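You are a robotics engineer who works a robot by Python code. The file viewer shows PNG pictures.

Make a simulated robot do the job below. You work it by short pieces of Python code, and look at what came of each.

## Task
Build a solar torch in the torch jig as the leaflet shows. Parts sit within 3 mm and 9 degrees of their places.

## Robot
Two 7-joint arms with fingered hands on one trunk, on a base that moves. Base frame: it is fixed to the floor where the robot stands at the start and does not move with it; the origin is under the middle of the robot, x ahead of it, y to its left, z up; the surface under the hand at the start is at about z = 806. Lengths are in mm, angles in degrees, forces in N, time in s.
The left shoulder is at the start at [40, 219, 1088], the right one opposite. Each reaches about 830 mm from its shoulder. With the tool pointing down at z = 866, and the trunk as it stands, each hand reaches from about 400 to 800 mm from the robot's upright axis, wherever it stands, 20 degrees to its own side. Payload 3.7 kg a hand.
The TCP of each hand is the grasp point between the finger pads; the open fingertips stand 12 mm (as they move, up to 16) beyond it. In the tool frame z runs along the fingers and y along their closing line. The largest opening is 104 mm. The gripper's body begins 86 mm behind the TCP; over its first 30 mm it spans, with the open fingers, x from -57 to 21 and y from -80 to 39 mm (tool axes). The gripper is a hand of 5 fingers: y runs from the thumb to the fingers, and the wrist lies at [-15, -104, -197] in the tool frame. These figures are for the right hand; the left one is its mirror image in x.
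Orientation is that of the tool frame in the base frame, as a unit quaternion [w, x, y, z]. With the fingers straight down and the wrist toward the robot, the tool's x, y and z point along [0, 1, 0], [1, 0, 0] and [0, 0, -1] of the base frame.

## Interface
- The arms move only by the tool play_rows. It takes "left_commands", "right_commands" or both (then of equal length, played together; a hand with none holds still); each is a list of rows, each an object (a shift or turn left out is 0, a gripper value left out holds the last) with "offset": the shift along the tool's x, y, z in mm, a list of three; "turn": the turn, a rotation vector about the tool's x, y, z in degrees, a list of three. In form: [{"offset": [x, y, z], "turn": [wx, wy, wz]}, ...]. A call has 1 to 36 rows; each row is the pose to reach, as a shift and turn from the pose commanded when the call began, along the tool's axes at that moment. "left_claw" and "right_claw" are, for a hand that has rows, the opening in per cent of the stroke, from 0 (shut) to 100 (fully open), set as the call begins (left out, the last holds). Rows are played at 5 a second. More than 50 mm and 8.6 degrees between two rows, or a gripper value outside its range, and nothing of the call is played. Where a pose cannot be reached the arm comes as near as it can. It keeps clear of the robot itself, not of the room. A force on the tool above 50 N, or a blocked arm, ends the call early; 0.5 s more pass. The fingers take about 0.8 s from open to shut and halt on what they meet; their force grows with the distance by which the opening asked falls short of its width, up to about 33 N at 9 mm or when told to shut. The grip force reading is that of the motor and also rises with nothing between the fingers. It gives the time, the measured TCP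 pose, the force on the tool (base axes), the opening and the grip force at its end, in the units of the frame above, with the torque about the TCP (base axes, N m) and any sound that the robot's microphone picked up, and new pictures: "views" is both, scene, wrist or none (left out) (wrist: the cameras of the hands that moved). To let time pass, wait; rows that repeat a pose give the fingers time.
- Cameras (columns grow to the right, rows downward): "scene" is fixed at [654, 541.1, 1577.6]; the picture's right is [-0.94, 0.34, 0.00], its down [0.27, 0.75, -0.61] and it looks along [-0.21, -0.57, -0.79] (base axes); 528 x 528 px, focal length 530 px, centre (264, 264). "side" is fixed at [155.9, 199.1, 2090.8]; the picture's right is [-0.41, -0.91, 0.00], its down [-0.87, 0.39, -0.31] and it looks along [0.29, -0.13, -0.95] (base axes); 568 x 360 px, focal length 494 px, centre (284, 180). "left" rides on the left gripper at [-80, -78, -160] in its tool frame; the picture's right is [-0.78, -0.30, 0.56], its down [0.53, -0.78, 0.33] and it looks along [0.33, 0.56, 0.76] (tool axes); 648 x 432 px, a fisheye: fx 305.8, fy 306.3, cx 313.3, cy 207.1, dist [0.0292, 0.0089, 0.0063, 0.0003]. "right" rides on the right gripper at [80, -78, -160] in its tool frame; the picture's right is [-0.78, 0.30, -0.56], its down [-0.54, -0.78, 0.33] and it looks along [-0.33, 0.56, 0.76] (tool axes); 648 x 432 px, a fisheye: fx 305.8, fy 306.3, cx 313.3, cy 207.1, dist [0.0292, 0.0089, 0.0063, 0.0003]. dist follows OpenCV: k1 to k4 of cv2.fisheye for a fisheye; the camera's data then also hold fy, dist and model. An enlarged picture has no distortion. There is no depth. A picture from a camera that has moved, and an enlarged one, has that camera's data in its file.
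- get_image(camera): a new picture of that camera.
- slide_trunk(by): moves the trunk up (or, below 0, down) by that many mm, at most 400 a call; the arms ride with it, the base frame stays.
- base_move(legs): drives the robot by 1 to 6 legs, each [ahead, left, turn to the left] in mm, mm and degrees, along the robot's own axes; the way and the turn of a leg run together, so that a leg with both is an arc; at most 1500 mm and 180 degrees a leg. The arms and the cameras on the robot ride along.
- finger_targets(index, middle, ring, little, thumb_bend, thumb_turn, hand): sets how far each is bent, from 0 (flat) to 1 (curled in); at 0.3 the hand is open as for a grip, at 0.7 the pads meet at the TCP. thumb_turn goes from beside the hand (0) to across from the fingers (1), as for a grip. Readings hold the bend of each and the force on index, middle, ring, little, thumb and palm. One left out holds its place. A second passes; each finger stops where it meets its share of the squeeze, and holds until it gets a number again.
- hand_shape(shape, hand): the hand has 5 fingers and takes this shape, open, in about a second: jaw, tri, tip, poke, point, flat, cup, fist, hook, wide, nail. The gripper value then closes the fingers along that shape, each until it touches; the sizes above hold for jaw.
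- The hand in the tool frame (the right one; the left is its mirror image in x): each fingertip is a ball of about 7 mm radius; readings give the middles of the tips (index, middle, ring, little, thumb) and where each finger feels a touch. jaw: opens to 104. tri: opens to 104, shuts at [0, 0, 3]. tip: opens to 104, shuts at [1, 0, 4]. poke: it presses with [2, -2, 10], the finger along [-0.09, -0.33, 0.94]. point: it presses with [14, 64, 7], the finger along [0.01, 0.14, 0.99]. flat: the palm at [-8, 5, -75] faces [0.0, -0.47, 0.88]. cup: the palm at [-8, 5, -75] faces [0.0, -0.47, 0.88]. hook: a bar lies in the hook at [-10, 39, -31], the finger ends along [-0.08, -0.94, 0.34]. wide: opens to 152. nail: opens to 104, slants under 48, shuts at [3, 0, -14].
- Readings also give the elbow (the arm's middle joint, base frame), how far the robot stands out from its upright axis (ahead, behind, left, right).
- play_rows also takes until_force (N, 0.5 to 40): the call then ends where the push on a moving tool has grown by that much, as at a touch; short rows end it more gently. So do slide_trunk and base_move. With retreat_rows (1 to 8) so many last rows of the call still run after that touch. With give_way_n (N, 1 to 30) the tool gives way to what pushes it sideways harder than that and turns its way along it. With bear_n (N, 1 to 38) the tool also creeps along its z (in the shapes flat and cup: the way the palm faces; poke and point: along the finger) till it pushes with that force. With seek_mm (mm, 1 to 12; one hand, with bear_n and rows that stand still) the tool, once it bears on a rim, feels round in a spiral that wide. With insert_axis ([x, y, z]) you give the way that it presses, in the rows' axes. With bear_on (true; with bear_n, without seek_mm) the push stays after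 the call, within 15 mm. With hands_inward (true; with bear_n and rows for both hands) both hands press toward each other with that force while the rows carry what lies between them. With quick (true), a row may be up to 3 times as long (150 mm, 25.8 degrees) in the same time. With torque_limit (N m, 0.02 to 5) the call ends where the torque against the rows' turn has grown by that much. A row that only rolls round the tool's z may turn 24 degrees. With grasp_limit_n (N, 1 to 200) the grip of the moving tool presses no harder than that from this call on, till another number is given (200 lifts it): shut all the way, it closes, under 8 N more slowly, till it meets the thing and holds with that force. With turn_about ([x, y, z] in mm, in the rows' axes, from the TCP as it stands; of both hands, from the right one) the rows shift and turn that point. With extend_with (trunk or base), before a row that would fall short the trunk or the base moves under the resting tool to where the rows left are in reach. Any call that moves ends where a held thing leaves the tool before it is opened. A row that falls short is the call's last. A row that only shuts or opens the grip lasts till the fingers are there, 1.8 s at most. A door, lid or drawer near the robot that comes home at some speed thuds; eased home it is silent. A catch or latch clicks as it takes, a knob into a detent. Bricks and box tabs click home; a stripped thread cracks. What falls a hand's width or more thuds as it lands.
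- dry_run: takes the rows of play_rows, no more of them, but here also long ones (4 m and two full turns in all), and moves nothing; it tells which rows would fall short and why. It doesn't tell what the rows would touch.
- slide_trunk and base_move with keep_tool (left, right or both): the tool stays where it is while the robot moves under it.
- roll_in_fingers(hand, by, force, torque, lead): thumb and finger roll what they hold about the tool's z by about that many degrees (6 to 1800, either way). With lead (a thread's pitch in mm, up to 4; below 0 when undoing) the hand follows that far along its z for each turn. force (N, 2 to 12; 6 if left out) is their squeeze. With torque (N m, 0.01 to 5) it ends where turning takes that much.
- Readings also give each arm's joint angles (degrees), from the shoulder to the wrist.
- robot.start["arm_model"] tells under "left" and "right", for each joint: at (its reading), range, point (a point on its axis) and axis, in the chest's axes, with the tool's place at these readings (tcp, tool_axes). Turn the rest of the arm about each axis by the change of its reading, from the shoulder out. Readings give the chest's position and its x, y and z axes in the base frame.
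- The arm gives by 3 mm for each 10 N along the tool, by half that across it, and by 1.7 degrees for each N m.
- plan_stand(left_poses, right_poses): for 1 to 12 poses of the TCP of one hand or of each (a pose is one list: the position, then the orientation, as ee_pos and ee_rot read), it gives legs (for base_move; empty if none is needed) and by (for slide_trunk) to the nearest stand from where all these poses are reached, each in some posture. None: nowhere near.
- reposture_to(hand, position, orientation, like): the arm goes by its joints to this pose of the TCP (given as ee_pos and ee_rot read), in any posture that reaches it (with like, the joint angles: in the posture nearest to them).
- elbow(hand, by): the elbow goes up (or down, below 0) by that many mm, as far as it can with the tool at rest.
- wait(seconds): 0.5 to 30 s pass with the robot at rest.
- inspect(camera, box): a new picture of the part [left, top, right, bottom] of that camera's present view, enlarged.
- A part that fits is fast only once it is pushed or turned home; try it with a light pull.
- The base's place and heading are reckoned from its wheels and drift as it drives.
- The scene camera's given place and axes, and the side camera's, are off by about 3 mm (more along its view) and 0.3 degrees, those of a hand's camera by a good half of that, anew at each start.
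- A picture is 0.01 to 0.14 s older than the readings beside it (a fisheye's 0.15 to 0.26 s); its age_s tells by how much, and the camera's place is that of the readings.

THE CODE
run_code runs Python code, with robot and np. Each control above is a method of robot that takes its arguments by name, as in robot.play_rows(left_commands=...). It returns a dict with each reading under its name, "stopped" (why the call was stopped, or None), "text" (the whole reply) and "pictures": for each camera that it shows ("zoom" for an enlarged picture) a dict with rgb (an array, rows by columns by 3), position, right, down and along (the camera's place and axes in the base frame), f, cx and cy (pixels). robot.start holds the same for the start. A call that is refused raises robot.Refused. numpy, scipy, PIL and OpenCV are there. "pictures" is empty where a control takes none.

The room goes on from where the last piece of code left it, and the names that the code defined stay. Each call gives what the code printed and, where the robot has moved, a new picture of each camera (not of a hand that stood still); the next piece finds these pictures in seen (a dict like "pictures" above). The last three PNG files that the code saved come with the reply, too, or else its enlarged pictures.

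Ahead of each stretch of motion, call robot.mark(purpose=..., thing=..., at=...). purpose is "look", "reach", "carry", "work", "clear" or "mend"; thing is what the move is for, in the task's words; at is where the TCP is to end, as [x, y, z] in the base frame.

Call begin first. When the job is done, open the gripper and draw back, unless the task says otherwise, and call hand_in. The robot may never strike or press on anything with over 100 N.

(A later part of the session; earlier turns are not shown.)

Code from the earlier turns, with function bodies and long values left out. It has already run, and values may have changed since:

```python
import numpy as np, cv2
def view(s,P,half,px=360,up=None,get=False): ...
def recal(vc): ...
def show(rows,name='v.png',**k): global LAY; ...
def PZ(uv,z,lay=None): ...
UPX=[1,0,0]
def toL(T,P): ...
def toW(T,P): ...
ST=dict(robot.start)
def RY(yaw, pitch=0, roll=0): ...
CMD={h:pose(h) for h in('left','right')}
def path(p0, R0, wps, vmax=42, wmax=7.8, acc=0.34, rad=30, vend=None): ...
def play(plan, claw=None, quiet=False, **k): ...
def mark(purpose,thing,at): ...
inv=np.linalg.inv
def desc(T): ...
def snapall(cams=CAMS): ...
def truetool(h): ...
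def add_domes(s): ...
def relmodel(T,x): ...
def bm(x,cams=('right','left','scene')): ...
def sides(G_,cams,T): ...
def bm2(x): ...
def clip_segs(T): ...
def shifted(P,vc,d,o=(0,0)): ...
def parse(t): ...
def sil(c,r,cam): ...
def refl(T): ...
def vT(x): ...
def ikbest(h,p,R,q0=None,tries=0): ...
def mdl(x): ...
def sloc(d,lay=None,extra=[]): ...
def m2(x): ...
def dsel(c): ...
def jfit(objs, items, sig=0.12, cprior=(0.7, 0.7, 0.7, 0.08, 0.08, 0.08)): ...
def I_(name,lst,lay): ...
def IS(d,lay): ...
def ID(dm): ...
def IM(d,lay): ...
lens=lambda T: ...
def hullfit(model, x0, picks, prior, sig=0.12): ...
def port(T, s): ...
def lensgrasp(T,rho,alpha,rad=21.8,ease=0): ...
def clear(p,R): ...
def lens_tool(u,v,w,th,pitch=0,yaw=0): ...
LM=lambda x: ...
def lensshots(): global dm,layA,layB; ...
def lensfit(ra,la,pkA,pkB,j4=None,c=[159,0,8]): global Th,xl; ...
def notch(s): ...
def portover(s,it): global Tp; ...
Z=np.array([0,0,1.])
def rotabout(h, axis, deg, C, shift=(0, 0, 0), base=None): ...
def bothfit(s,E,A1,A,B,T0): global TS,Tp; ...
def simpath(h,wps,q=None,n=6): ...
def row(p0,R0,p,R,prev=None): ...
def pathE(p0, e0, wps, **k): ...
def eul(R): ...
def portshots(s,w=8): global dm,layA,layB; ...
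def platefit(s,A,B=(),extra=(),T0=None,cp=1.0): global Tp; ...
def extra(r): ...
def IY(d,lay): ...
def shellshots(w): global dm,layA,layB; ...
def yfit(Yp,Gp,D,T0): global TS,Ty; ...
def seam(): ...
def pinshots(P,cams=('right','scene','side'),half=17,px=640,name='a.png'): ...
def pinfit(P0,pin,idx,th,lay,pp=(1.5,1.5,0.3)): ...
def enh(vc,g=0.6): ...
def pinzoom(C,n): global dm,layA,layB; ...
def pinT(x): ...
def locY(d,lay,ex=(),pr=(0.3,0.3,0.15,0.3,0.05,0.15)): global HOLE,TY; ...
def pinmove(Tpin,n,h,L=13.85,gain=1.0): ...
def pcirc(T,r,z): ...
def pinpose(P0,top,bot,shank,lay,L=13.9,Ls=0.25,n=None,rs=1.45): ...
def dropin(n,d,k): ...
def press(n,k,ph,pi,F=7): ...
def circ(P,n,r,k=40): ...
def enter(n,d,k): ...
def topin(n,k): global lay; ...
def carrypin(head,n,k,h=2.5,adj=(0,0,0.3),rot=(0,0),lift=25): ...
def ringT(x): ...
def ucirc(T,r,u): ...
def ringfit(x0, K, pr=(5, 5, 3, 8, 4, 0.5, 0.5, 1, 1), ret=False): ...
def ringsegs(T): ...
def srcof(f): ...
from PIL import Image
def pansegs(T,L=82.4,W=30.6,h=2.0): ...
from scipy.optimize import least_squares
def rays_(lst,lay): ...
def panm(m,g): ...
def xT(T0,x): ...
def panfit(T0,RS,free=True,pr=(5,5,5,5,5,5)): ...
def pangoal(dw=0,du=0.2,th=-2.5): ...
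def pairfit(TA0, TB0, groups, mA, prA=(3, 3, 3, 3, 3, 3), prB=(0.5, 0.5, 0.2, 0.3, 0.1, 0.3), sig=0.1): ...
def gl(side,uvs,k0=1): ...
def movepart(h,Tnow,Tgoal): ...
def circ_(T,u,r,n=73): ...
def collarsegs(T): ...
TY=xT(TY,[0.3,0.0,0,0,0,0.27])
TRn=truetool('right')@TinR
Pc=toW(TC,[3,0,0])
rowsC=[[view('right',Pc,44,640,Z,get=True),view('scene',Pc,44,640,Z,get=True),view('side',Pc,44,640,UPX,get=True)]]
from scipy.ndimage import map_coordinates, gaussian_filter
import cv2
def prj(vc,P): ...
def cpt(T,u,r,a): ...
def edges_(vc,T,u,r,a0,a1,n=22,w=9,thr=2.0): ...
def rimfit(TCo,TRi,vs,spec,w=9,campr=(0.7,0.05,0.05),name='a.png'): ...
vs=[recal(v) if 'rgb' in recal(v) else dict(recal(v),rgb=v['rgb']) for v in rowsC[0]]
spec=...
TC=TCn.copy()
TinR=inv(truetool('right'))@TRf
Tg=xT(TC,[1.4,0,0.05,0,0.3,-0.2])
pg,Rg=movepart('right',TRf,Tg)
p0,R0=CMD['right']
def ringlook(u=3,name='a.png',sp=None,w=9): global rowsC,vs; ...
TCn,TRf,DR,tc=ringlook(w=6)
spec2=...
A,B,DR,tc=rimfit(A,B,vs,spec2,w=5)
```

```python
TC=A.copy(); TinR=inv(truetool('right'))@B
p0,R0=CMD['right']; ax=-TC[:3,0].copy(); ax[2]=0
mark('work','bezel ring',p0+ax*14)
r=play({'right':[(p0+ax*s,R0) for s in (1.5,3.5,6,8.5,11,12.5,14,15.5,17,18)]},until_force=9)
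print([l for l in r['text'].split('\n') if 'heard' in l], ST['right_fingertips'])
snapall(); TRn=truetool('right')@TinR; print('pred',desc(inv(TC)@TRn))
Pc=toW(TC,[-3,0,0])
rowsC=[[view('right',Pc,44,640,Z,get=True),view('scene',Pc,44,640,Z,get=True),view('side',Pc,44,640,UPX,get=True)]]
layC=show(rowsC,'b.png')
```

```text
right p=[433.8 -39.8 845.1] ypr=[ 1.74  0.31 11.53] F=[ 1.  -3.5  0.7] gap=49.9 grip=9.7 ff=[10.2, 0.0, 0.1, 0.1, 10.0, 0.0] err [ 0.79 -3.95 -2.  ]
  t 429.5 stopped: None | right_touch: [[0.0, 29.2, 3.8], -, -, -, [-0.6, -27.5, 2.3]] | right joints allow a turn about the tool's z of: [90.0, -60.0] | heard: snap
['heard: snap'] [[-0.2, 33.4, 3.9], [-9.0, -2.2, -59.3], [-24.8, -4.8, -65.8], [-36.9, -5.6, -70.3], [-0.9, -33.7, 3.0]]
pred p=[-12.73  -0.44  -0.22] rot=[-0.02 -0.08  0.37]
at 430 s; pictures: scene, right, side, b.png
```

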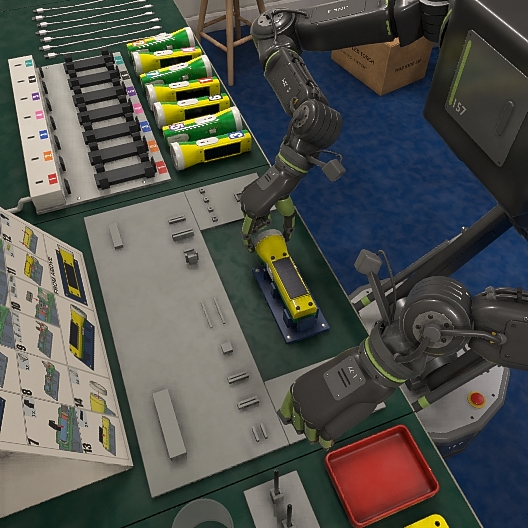

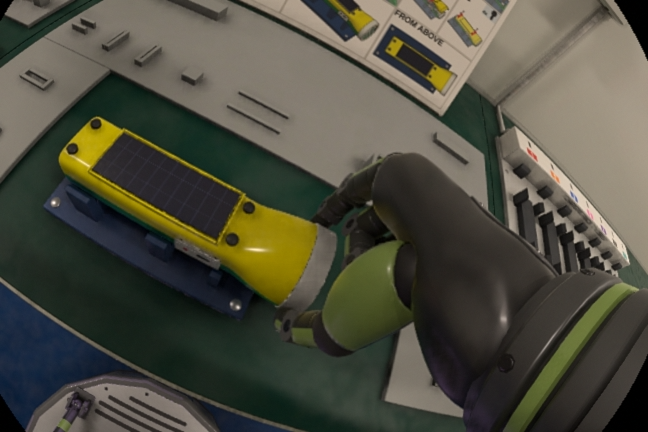

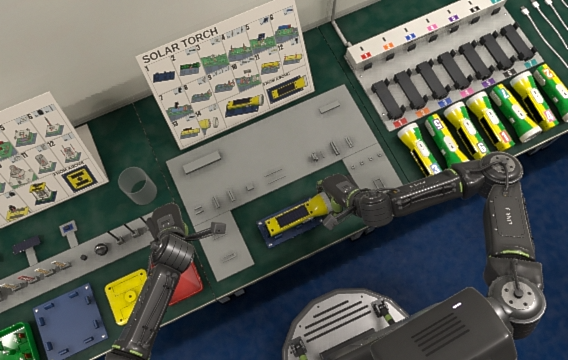

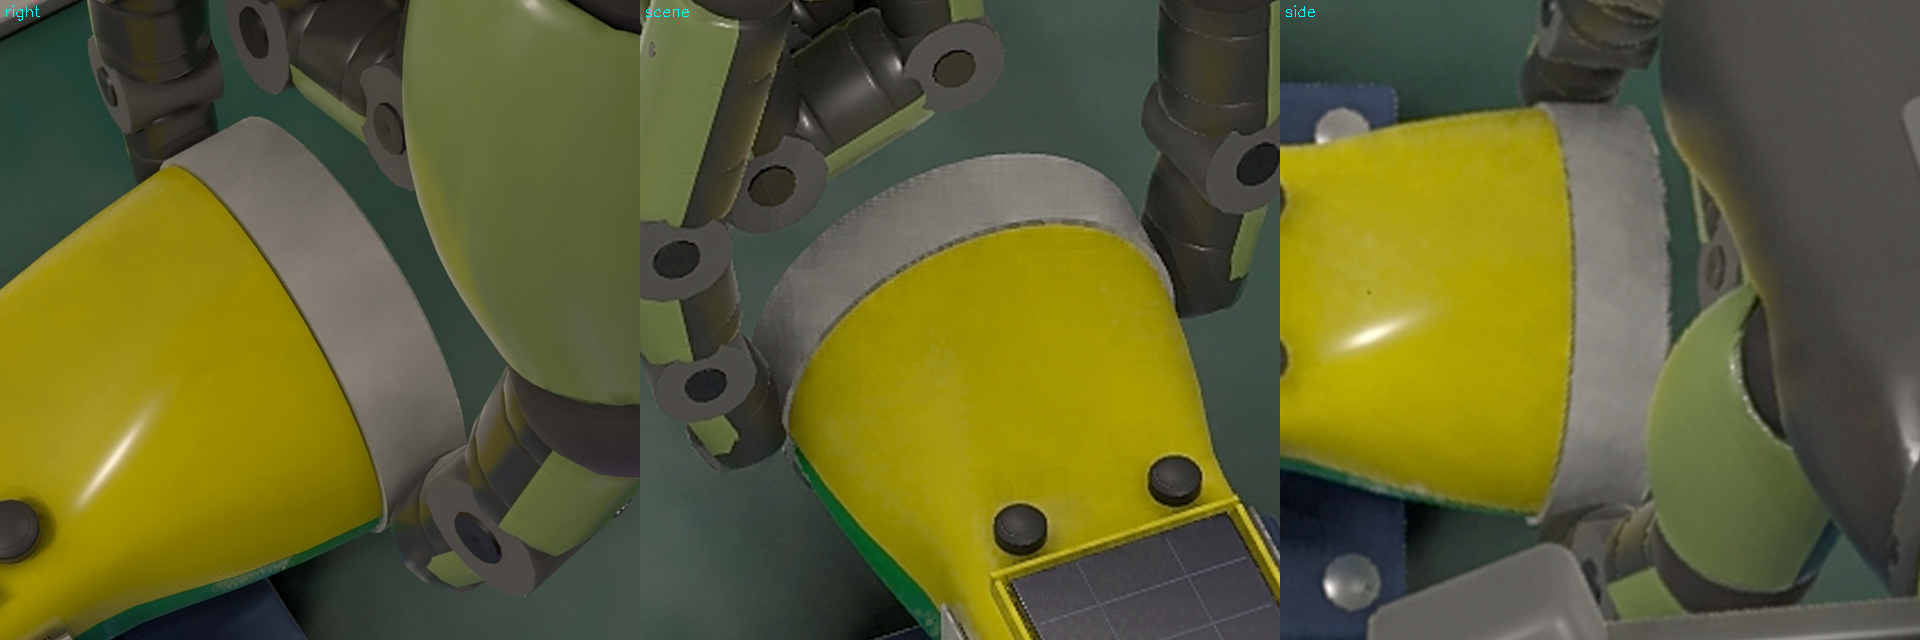

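```python
before=[v['rgb'].copy() for v in rowsC[0]]
p0,R0=CMD['right']
mark('work','bezel ring',p0-ax*5.2)
r=play({'right':[(p0-ax*s,R0) for s in (2,4,5.2,5.2,5.2)]})
print([l for l in r['text'].split('\n') if 'heard' in l])
snapall(); TRn=truetool('right')@TinR; print('pred',desc(inv(TC)@TRn))
rowsC=[[view('right',Pc,44,640,Z,get=True),view('scene',Pc,44,640,Z,get=True),view('side',Pc,44,640,UPX,get=True)]]
layC=show(rowsC,'b.png')
```

```text
right p=[434.3 -43.  845.8] ypr=[ 2.07  0.36 11.77] F=[-0.8  0.8 -0.5] gap=50.4 grip=10.3 ff=[9.4, 0.0, 0.0, 0.1, 9.7, 0.0] err [ 1.21 -1.95 -1.3 ]
  t 431.2 stopped: None | left_mean force: [0.14, -0.1, -0.18] | right_mean force: [-0.47, 0.23, -0.36] | right_touch: [[0.2, 28.3, 4.0], -, -, -, [0.1, -27.6, 3.0]] | right joints allow a turn about the tool's z of: [90.0, -60.0]
[]
pred p=[-10.19   0.38  -0.2 ] rot=[0.   0.2  0.66]
at 431 s; pictures: scene, right, side, b.png
```

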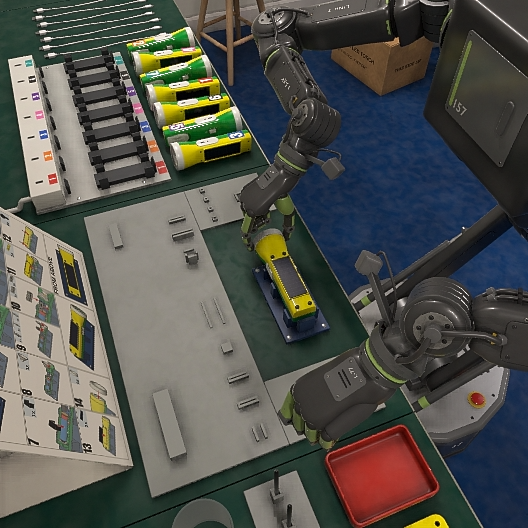

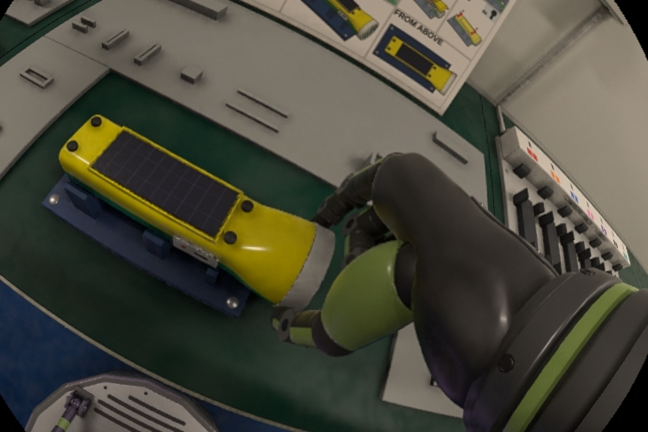

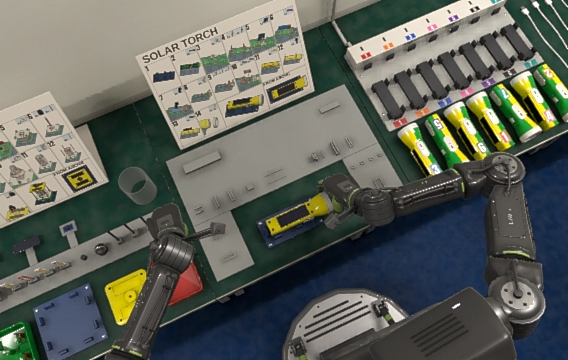

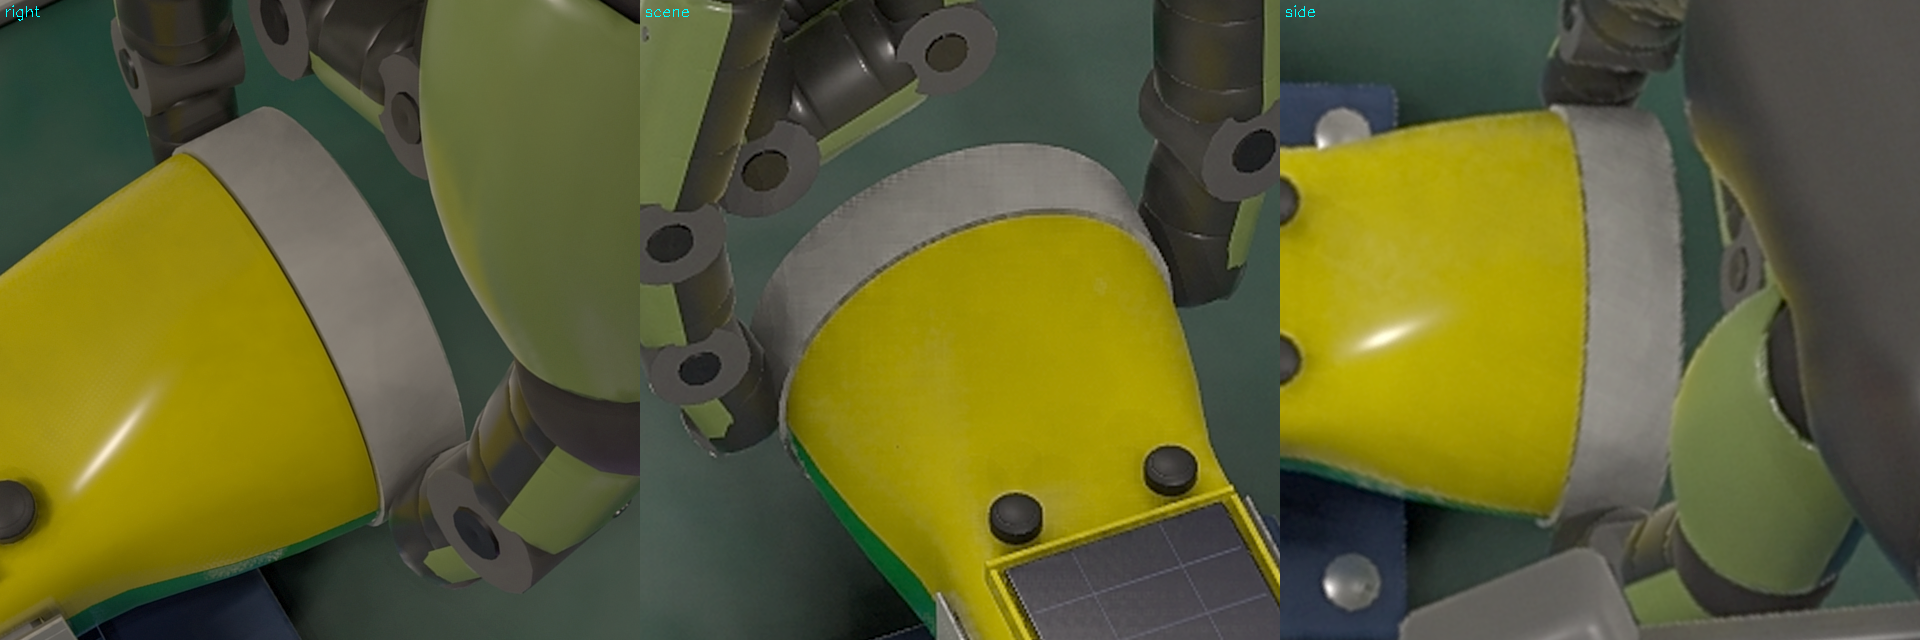

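```python
Pq=toW(TY,[0,0,0])
rows=[[view('left',Pq,40,640,Z,get=True),view('scene',Pq,40,640,Z,get=True),view('side',Pq,40,640,UPX,get=True)]]
layG=show(rows,'a.png')
```

```text
at 431 s; pictures: a.png
```

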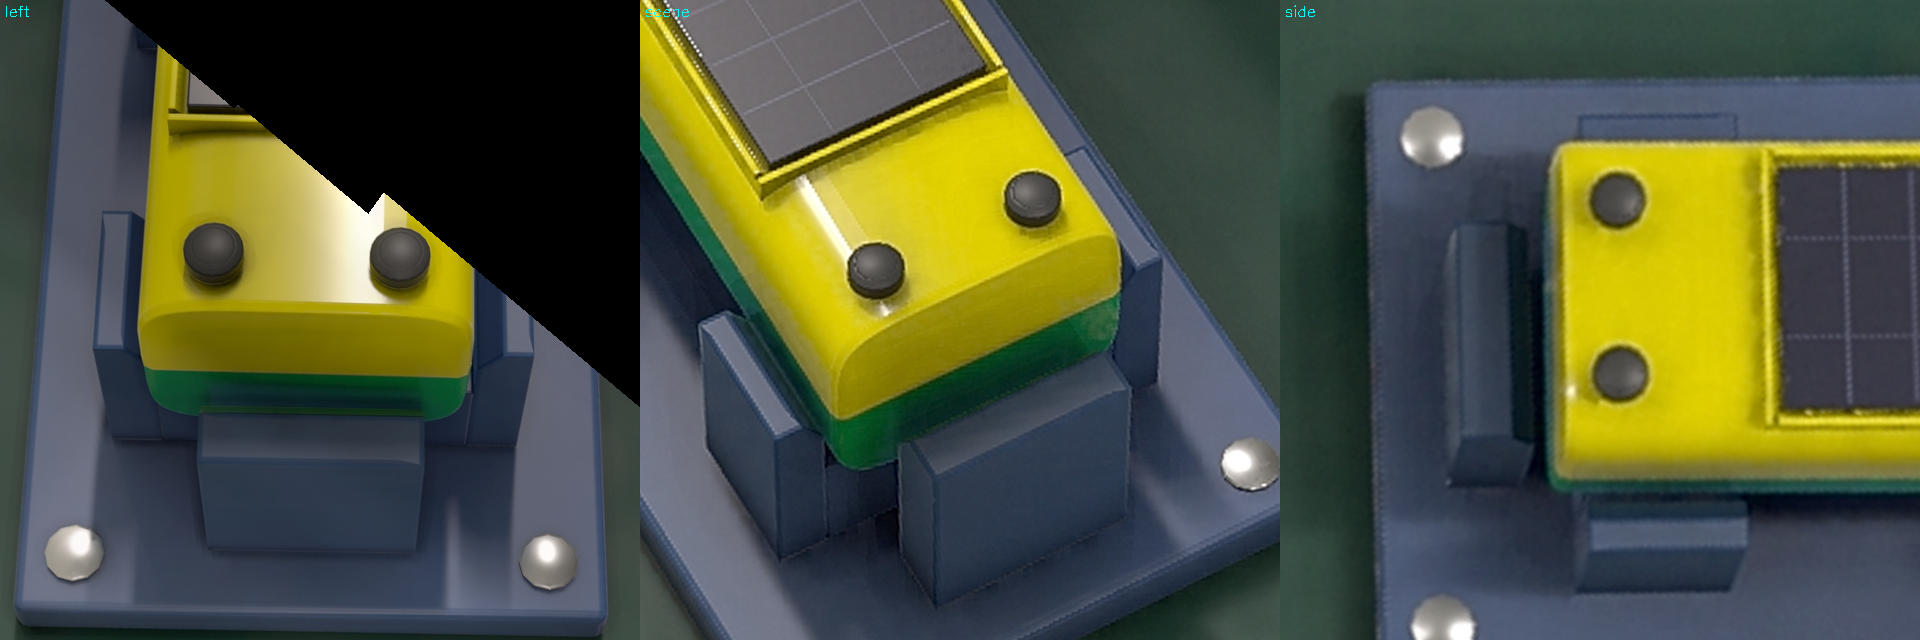

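```python
p0,R0=CMD['right']
mark('carry','solar torch',p0+ax*2.6)
r=play({'right':[(p0+ax*s,R0) for s in (1.5,2.6,2.6)]})
p0,R0=CMD['right']
pe=np.array([430,-150,945.])
mark('clear','bezel ring',pe)
pth=path(p0,R0,[(p0+[0,-14,45],R0),(pe,RY(1.5))],rad=20)
r=play({'right':[(p0,R0),(p0,R0)]+list(pth)+[pth[-1]]*2,'left':[CMD['left']]},{'right':100,'left':100})
print([l for l in r['text'].split('\n') if 'heard' in l])
snapall()
Pm=toW(TY,[80,0,0])
rows=[[view('scene',Pm,105,900,Z,get=True),view('side',Pm,105,900,UPX,get=True)]]
layF=show(rows,'a.png')
rows=[[view('right',toW(TY,[140,0,0]),55,900,Z,get=True),view('left',toW(TY,[0,0,0]),45,900,Z,get=True)]]
layF2=show(rows,'b.png')
```

```text
right p=[435.2 -42.2 844.1] ypr=[ 2.07  0.36 11.77] F=[-0.4 -0.7  1. ] gap=50.4 grip=10.0 ff=[9.5, 0.0, 0.0, 0.0, 9.9, 0.1] err [ 2.15 -3.75 -3.  ]
  t 431.9 stopped: None | right_touch: [[0.2, 27.3, 3.7], -, -, -, [-0.4, -28.6, 3.1]] | right joints allow a turn about the tool's z of: [90.0, -60.0]
right p=[ 432.1 -151.2  944. ] ypr=[1.78 0.08 0.08] F=[0.1 0.6 0.6] gap=93.2 grip=0.0 ff=[0.1, 0.0, 0.0, 0.1, 0.1, 0.0] err [ 2.1 -1.2 -1. ]
left p=[502.1 321.6 933.6] ypr=[1.46 0.16 0.16] F=[0.  0.  0.1] gap=96.9 grip=0.1 ff=[0.0, 0.0, 0.0, 0.1, 0.0, 0.1] err [ 2.1  1.6 -1.4]
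  t 439.3 stopped: None | left_mean force: [0.09, 0.13, -0.04] | right_mean force: [0.06, -0.24, 0.06] | left joints allow a turn about the tool's z of: [190.0, -140.0] | right joints allow a turn about the tool's z of: [100.0, -230.0]
[]
at 445 s; pictures: scene, right, left, side, a.png, b.png
```

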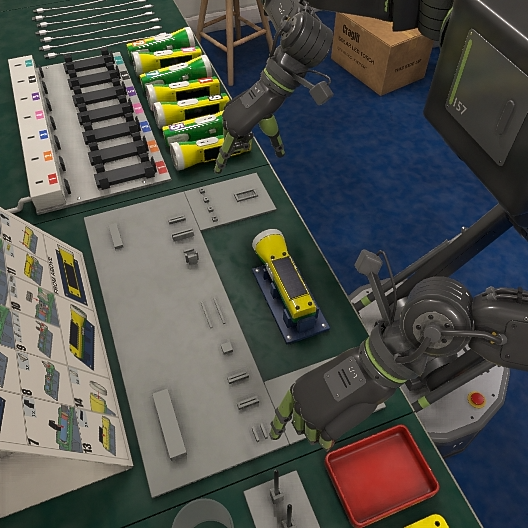

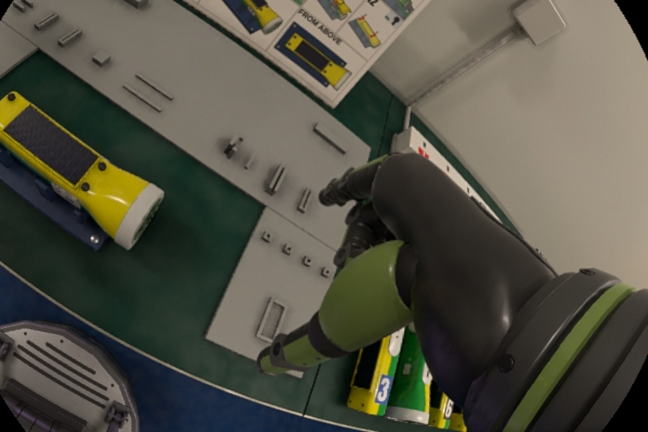

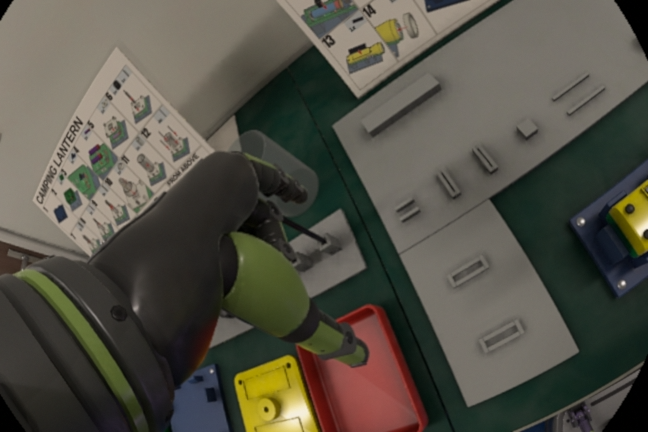

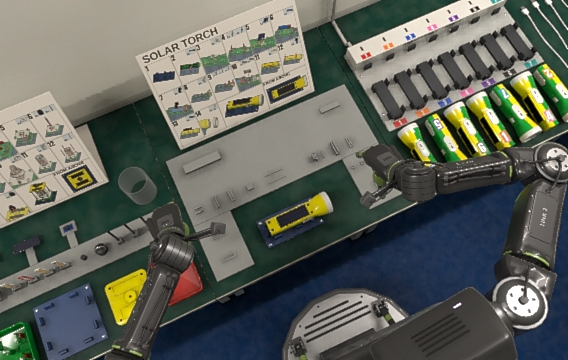

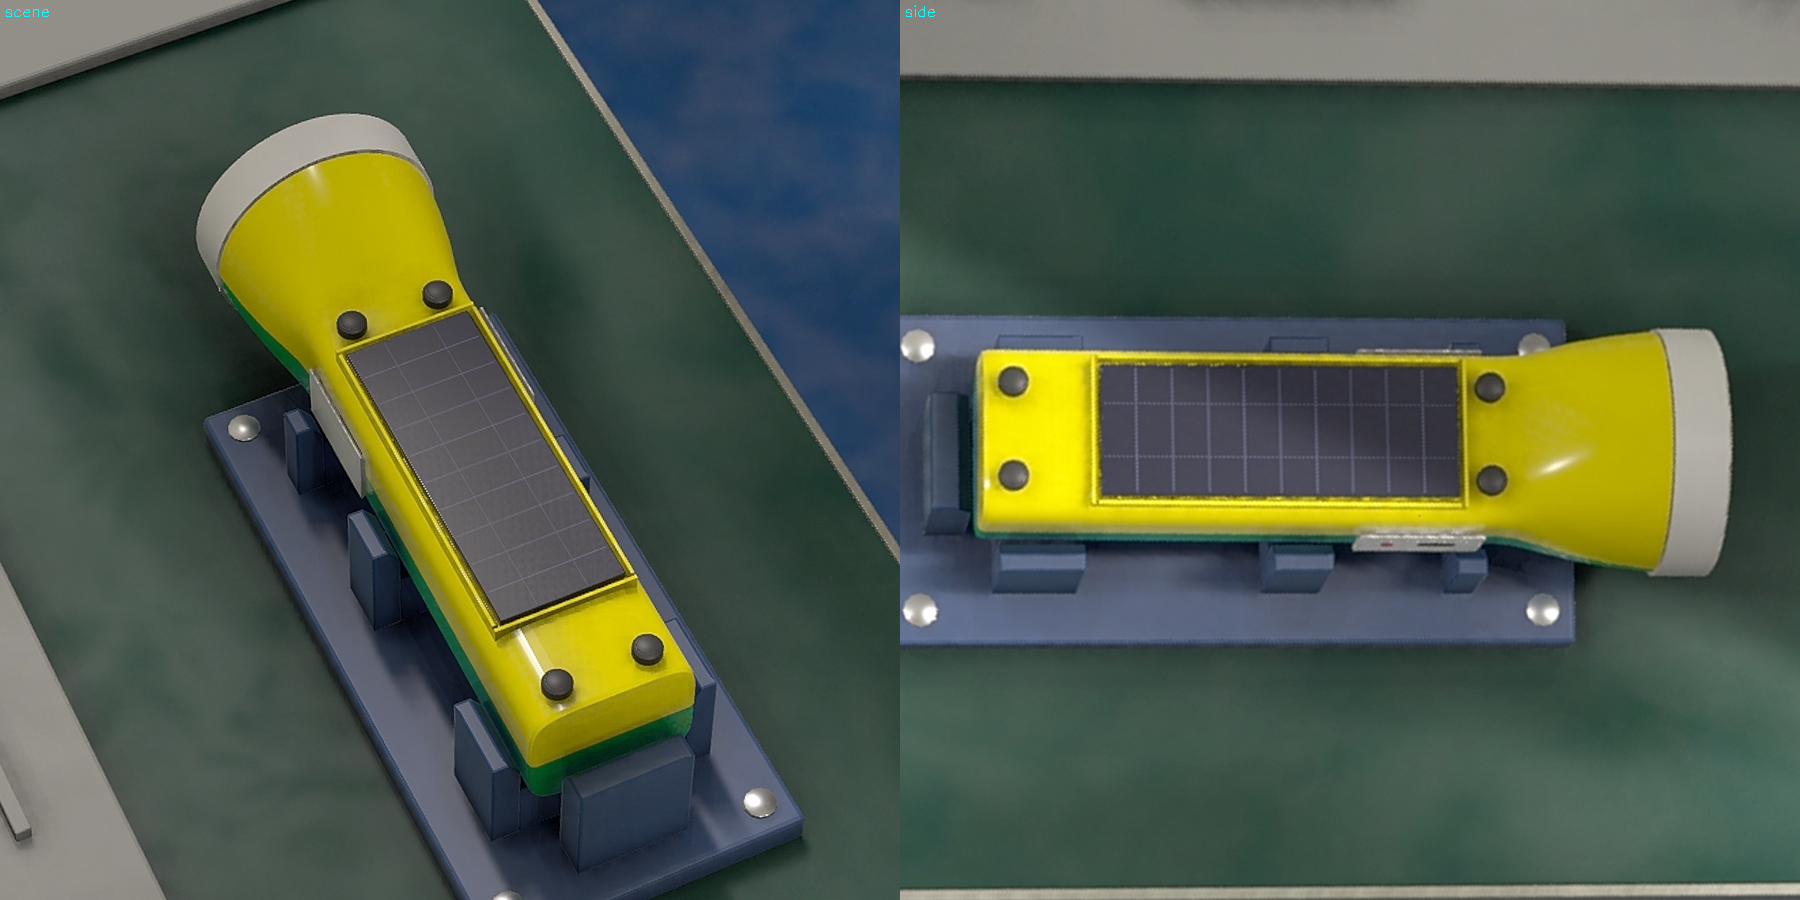

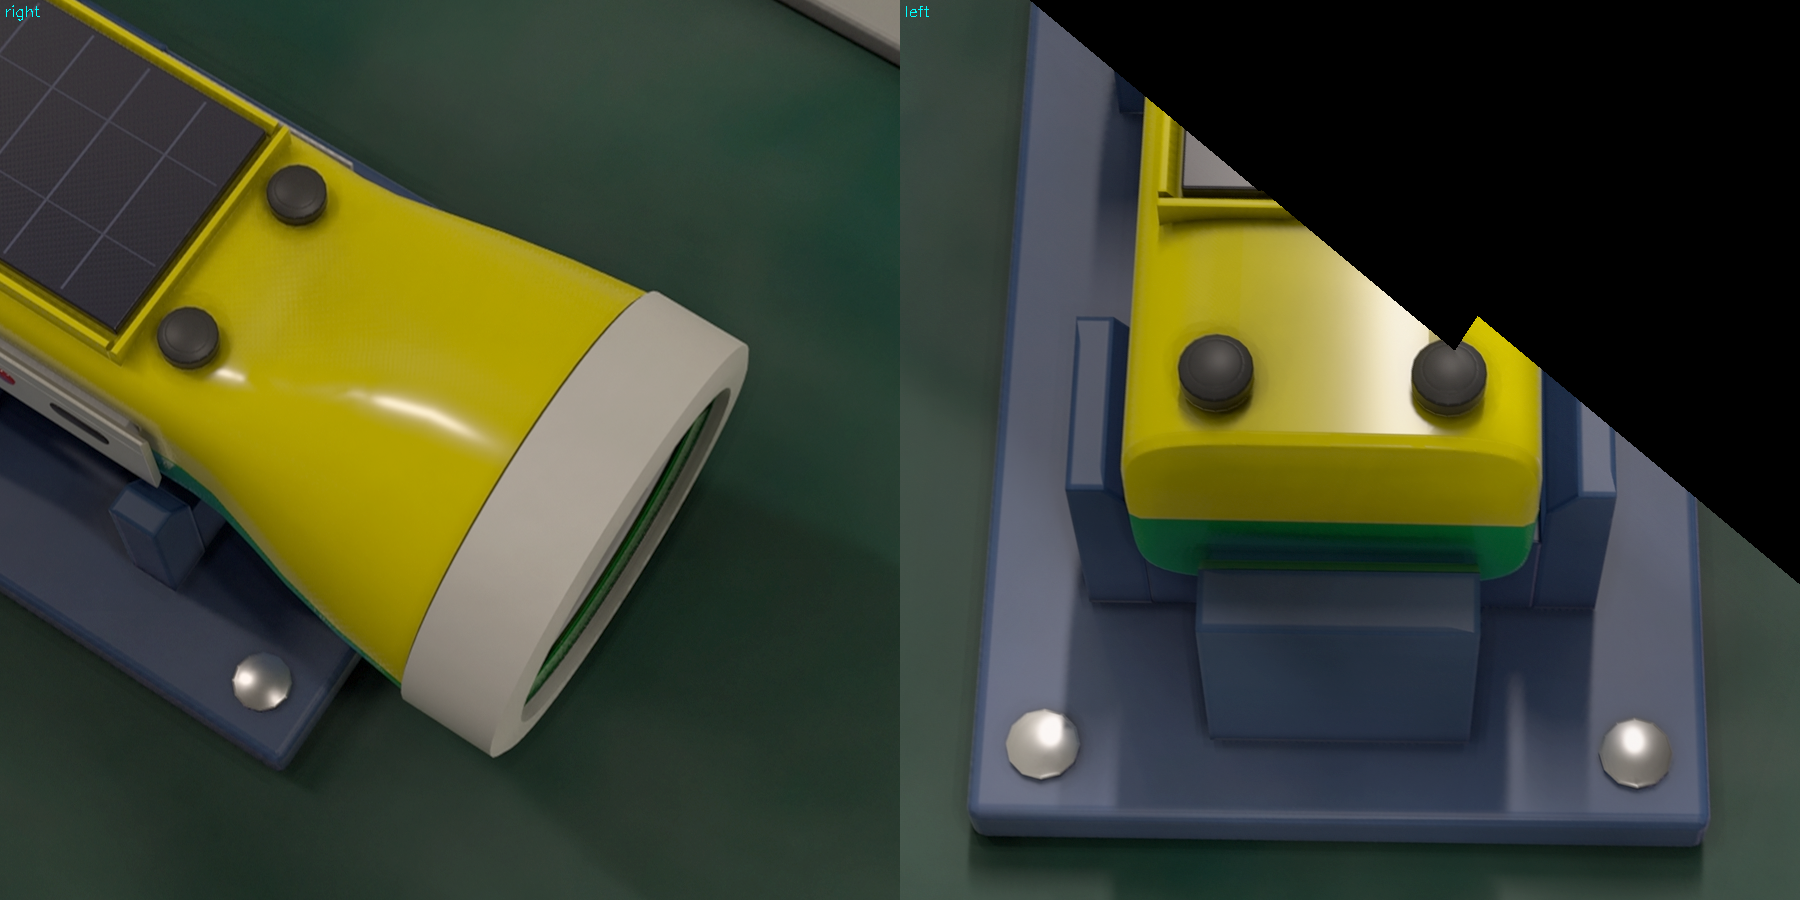

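```python
for n,uv in dict(hrf=(1013,381),hrn=(1013,475),hff=(1490,386),hfn=(1492,480)).items():
    print(n,np.round(toL(TY,PZ(uv,861.8,layF)),2), np.round(PZ(uv,861.8,layF),1))
print('after the pull',np.round(toL(TY,PZ((1618,199),861.8,layG)),2))
a0=robot.start['pictures']['scene']['rgb']; b0=robot.start['pictures']['side']['rgb']
a1=robot.get_image(camera='scene')['pictures']['scene']['rgb']; b1=robot.get_image(camera='side')['pictures']['side']['rgb']
Image.fromarray(np.hstack([a0,a1])).resize((1900,950),Image.LANCZOS).save('sc.png')
Image.fromarray(np.hstack([b0,b1])).resize((1930,612),Image.LANCZOS).save('sd.png')
```

```text
hrf [-0.   11.25 18.67] [443.  117.2 861.8]
hrn [ -0.08 -10.71  18.84] [421.  116.9 861.8]
hff [110.34  11.56  18.83] [445.1   6.9 861.8]
hfn [110.32 -10.65  19.01] [422.9   6.6 861.8]
after the pull [ 1.14 11.34 18.67]
at 447 s; pictures: sc.png, sd.png
```

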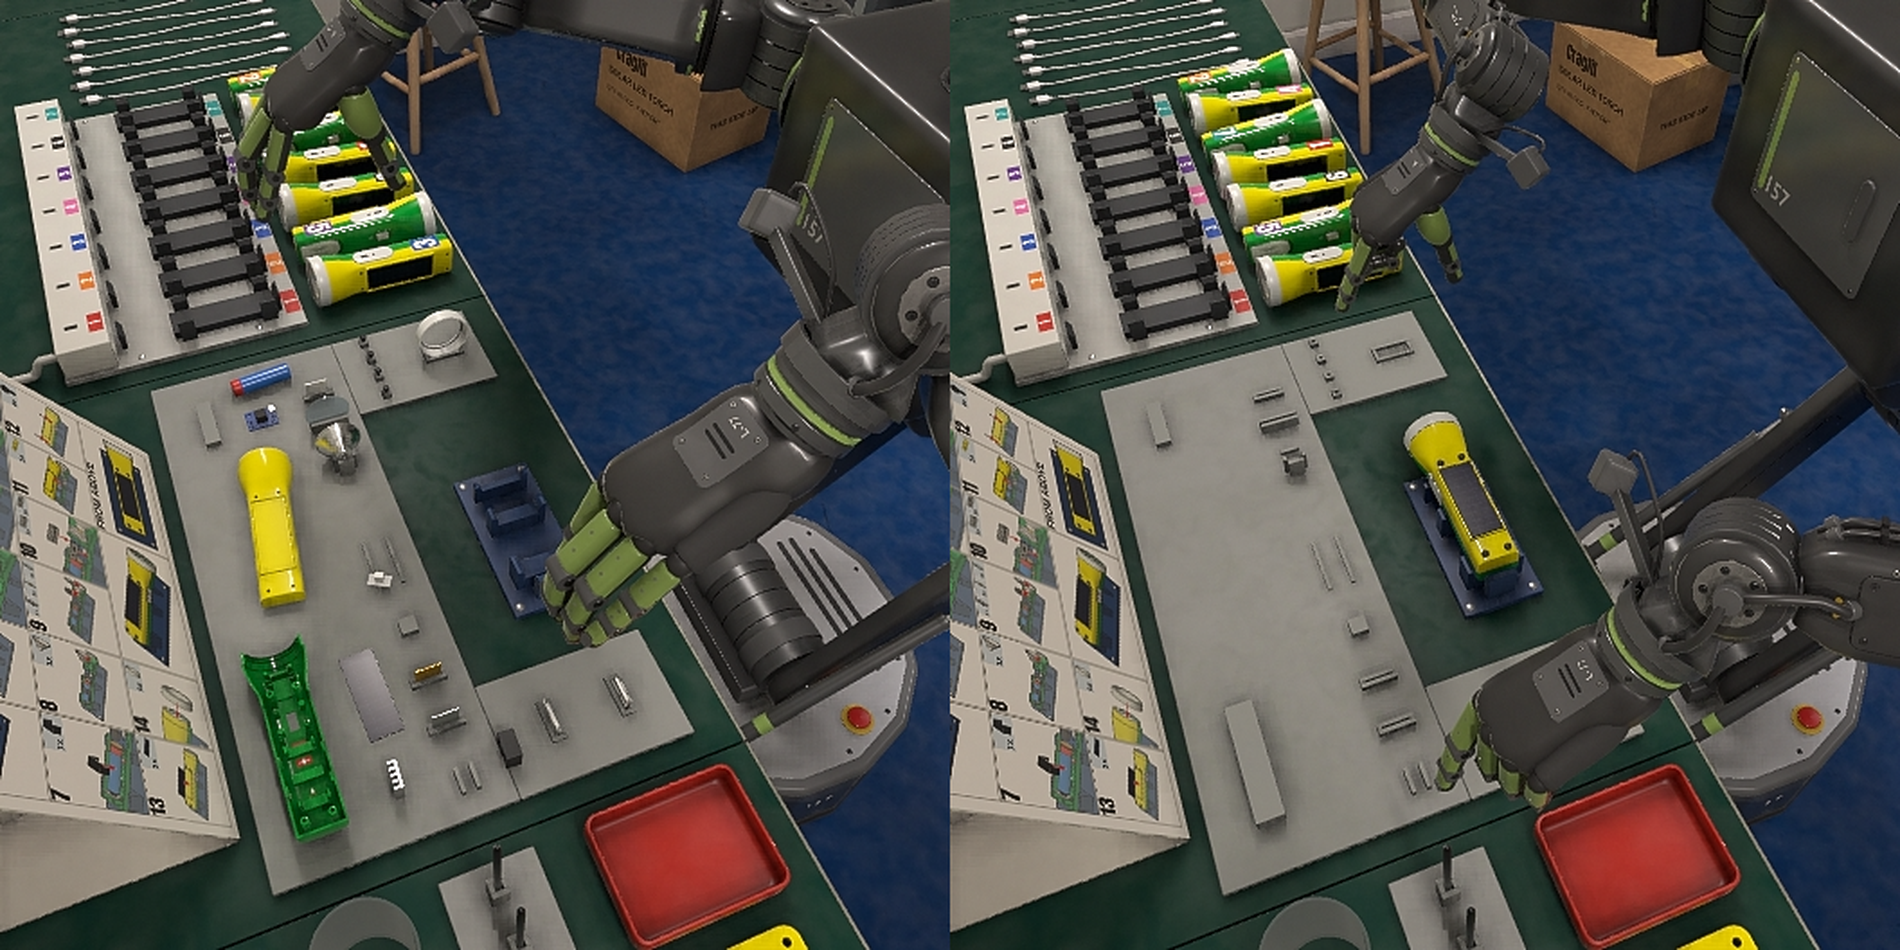

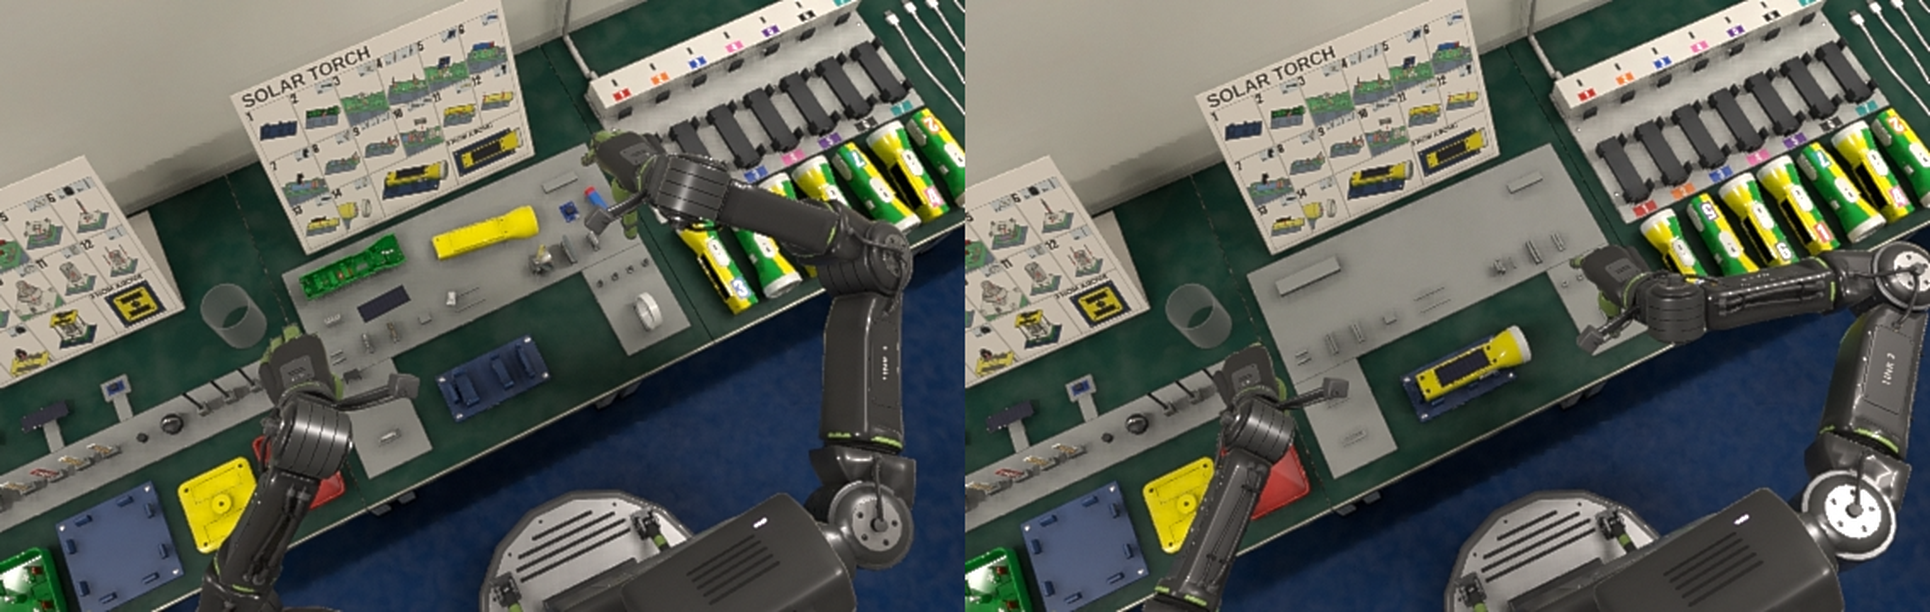

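Request:
hand_in()

```text
Handed in.
```

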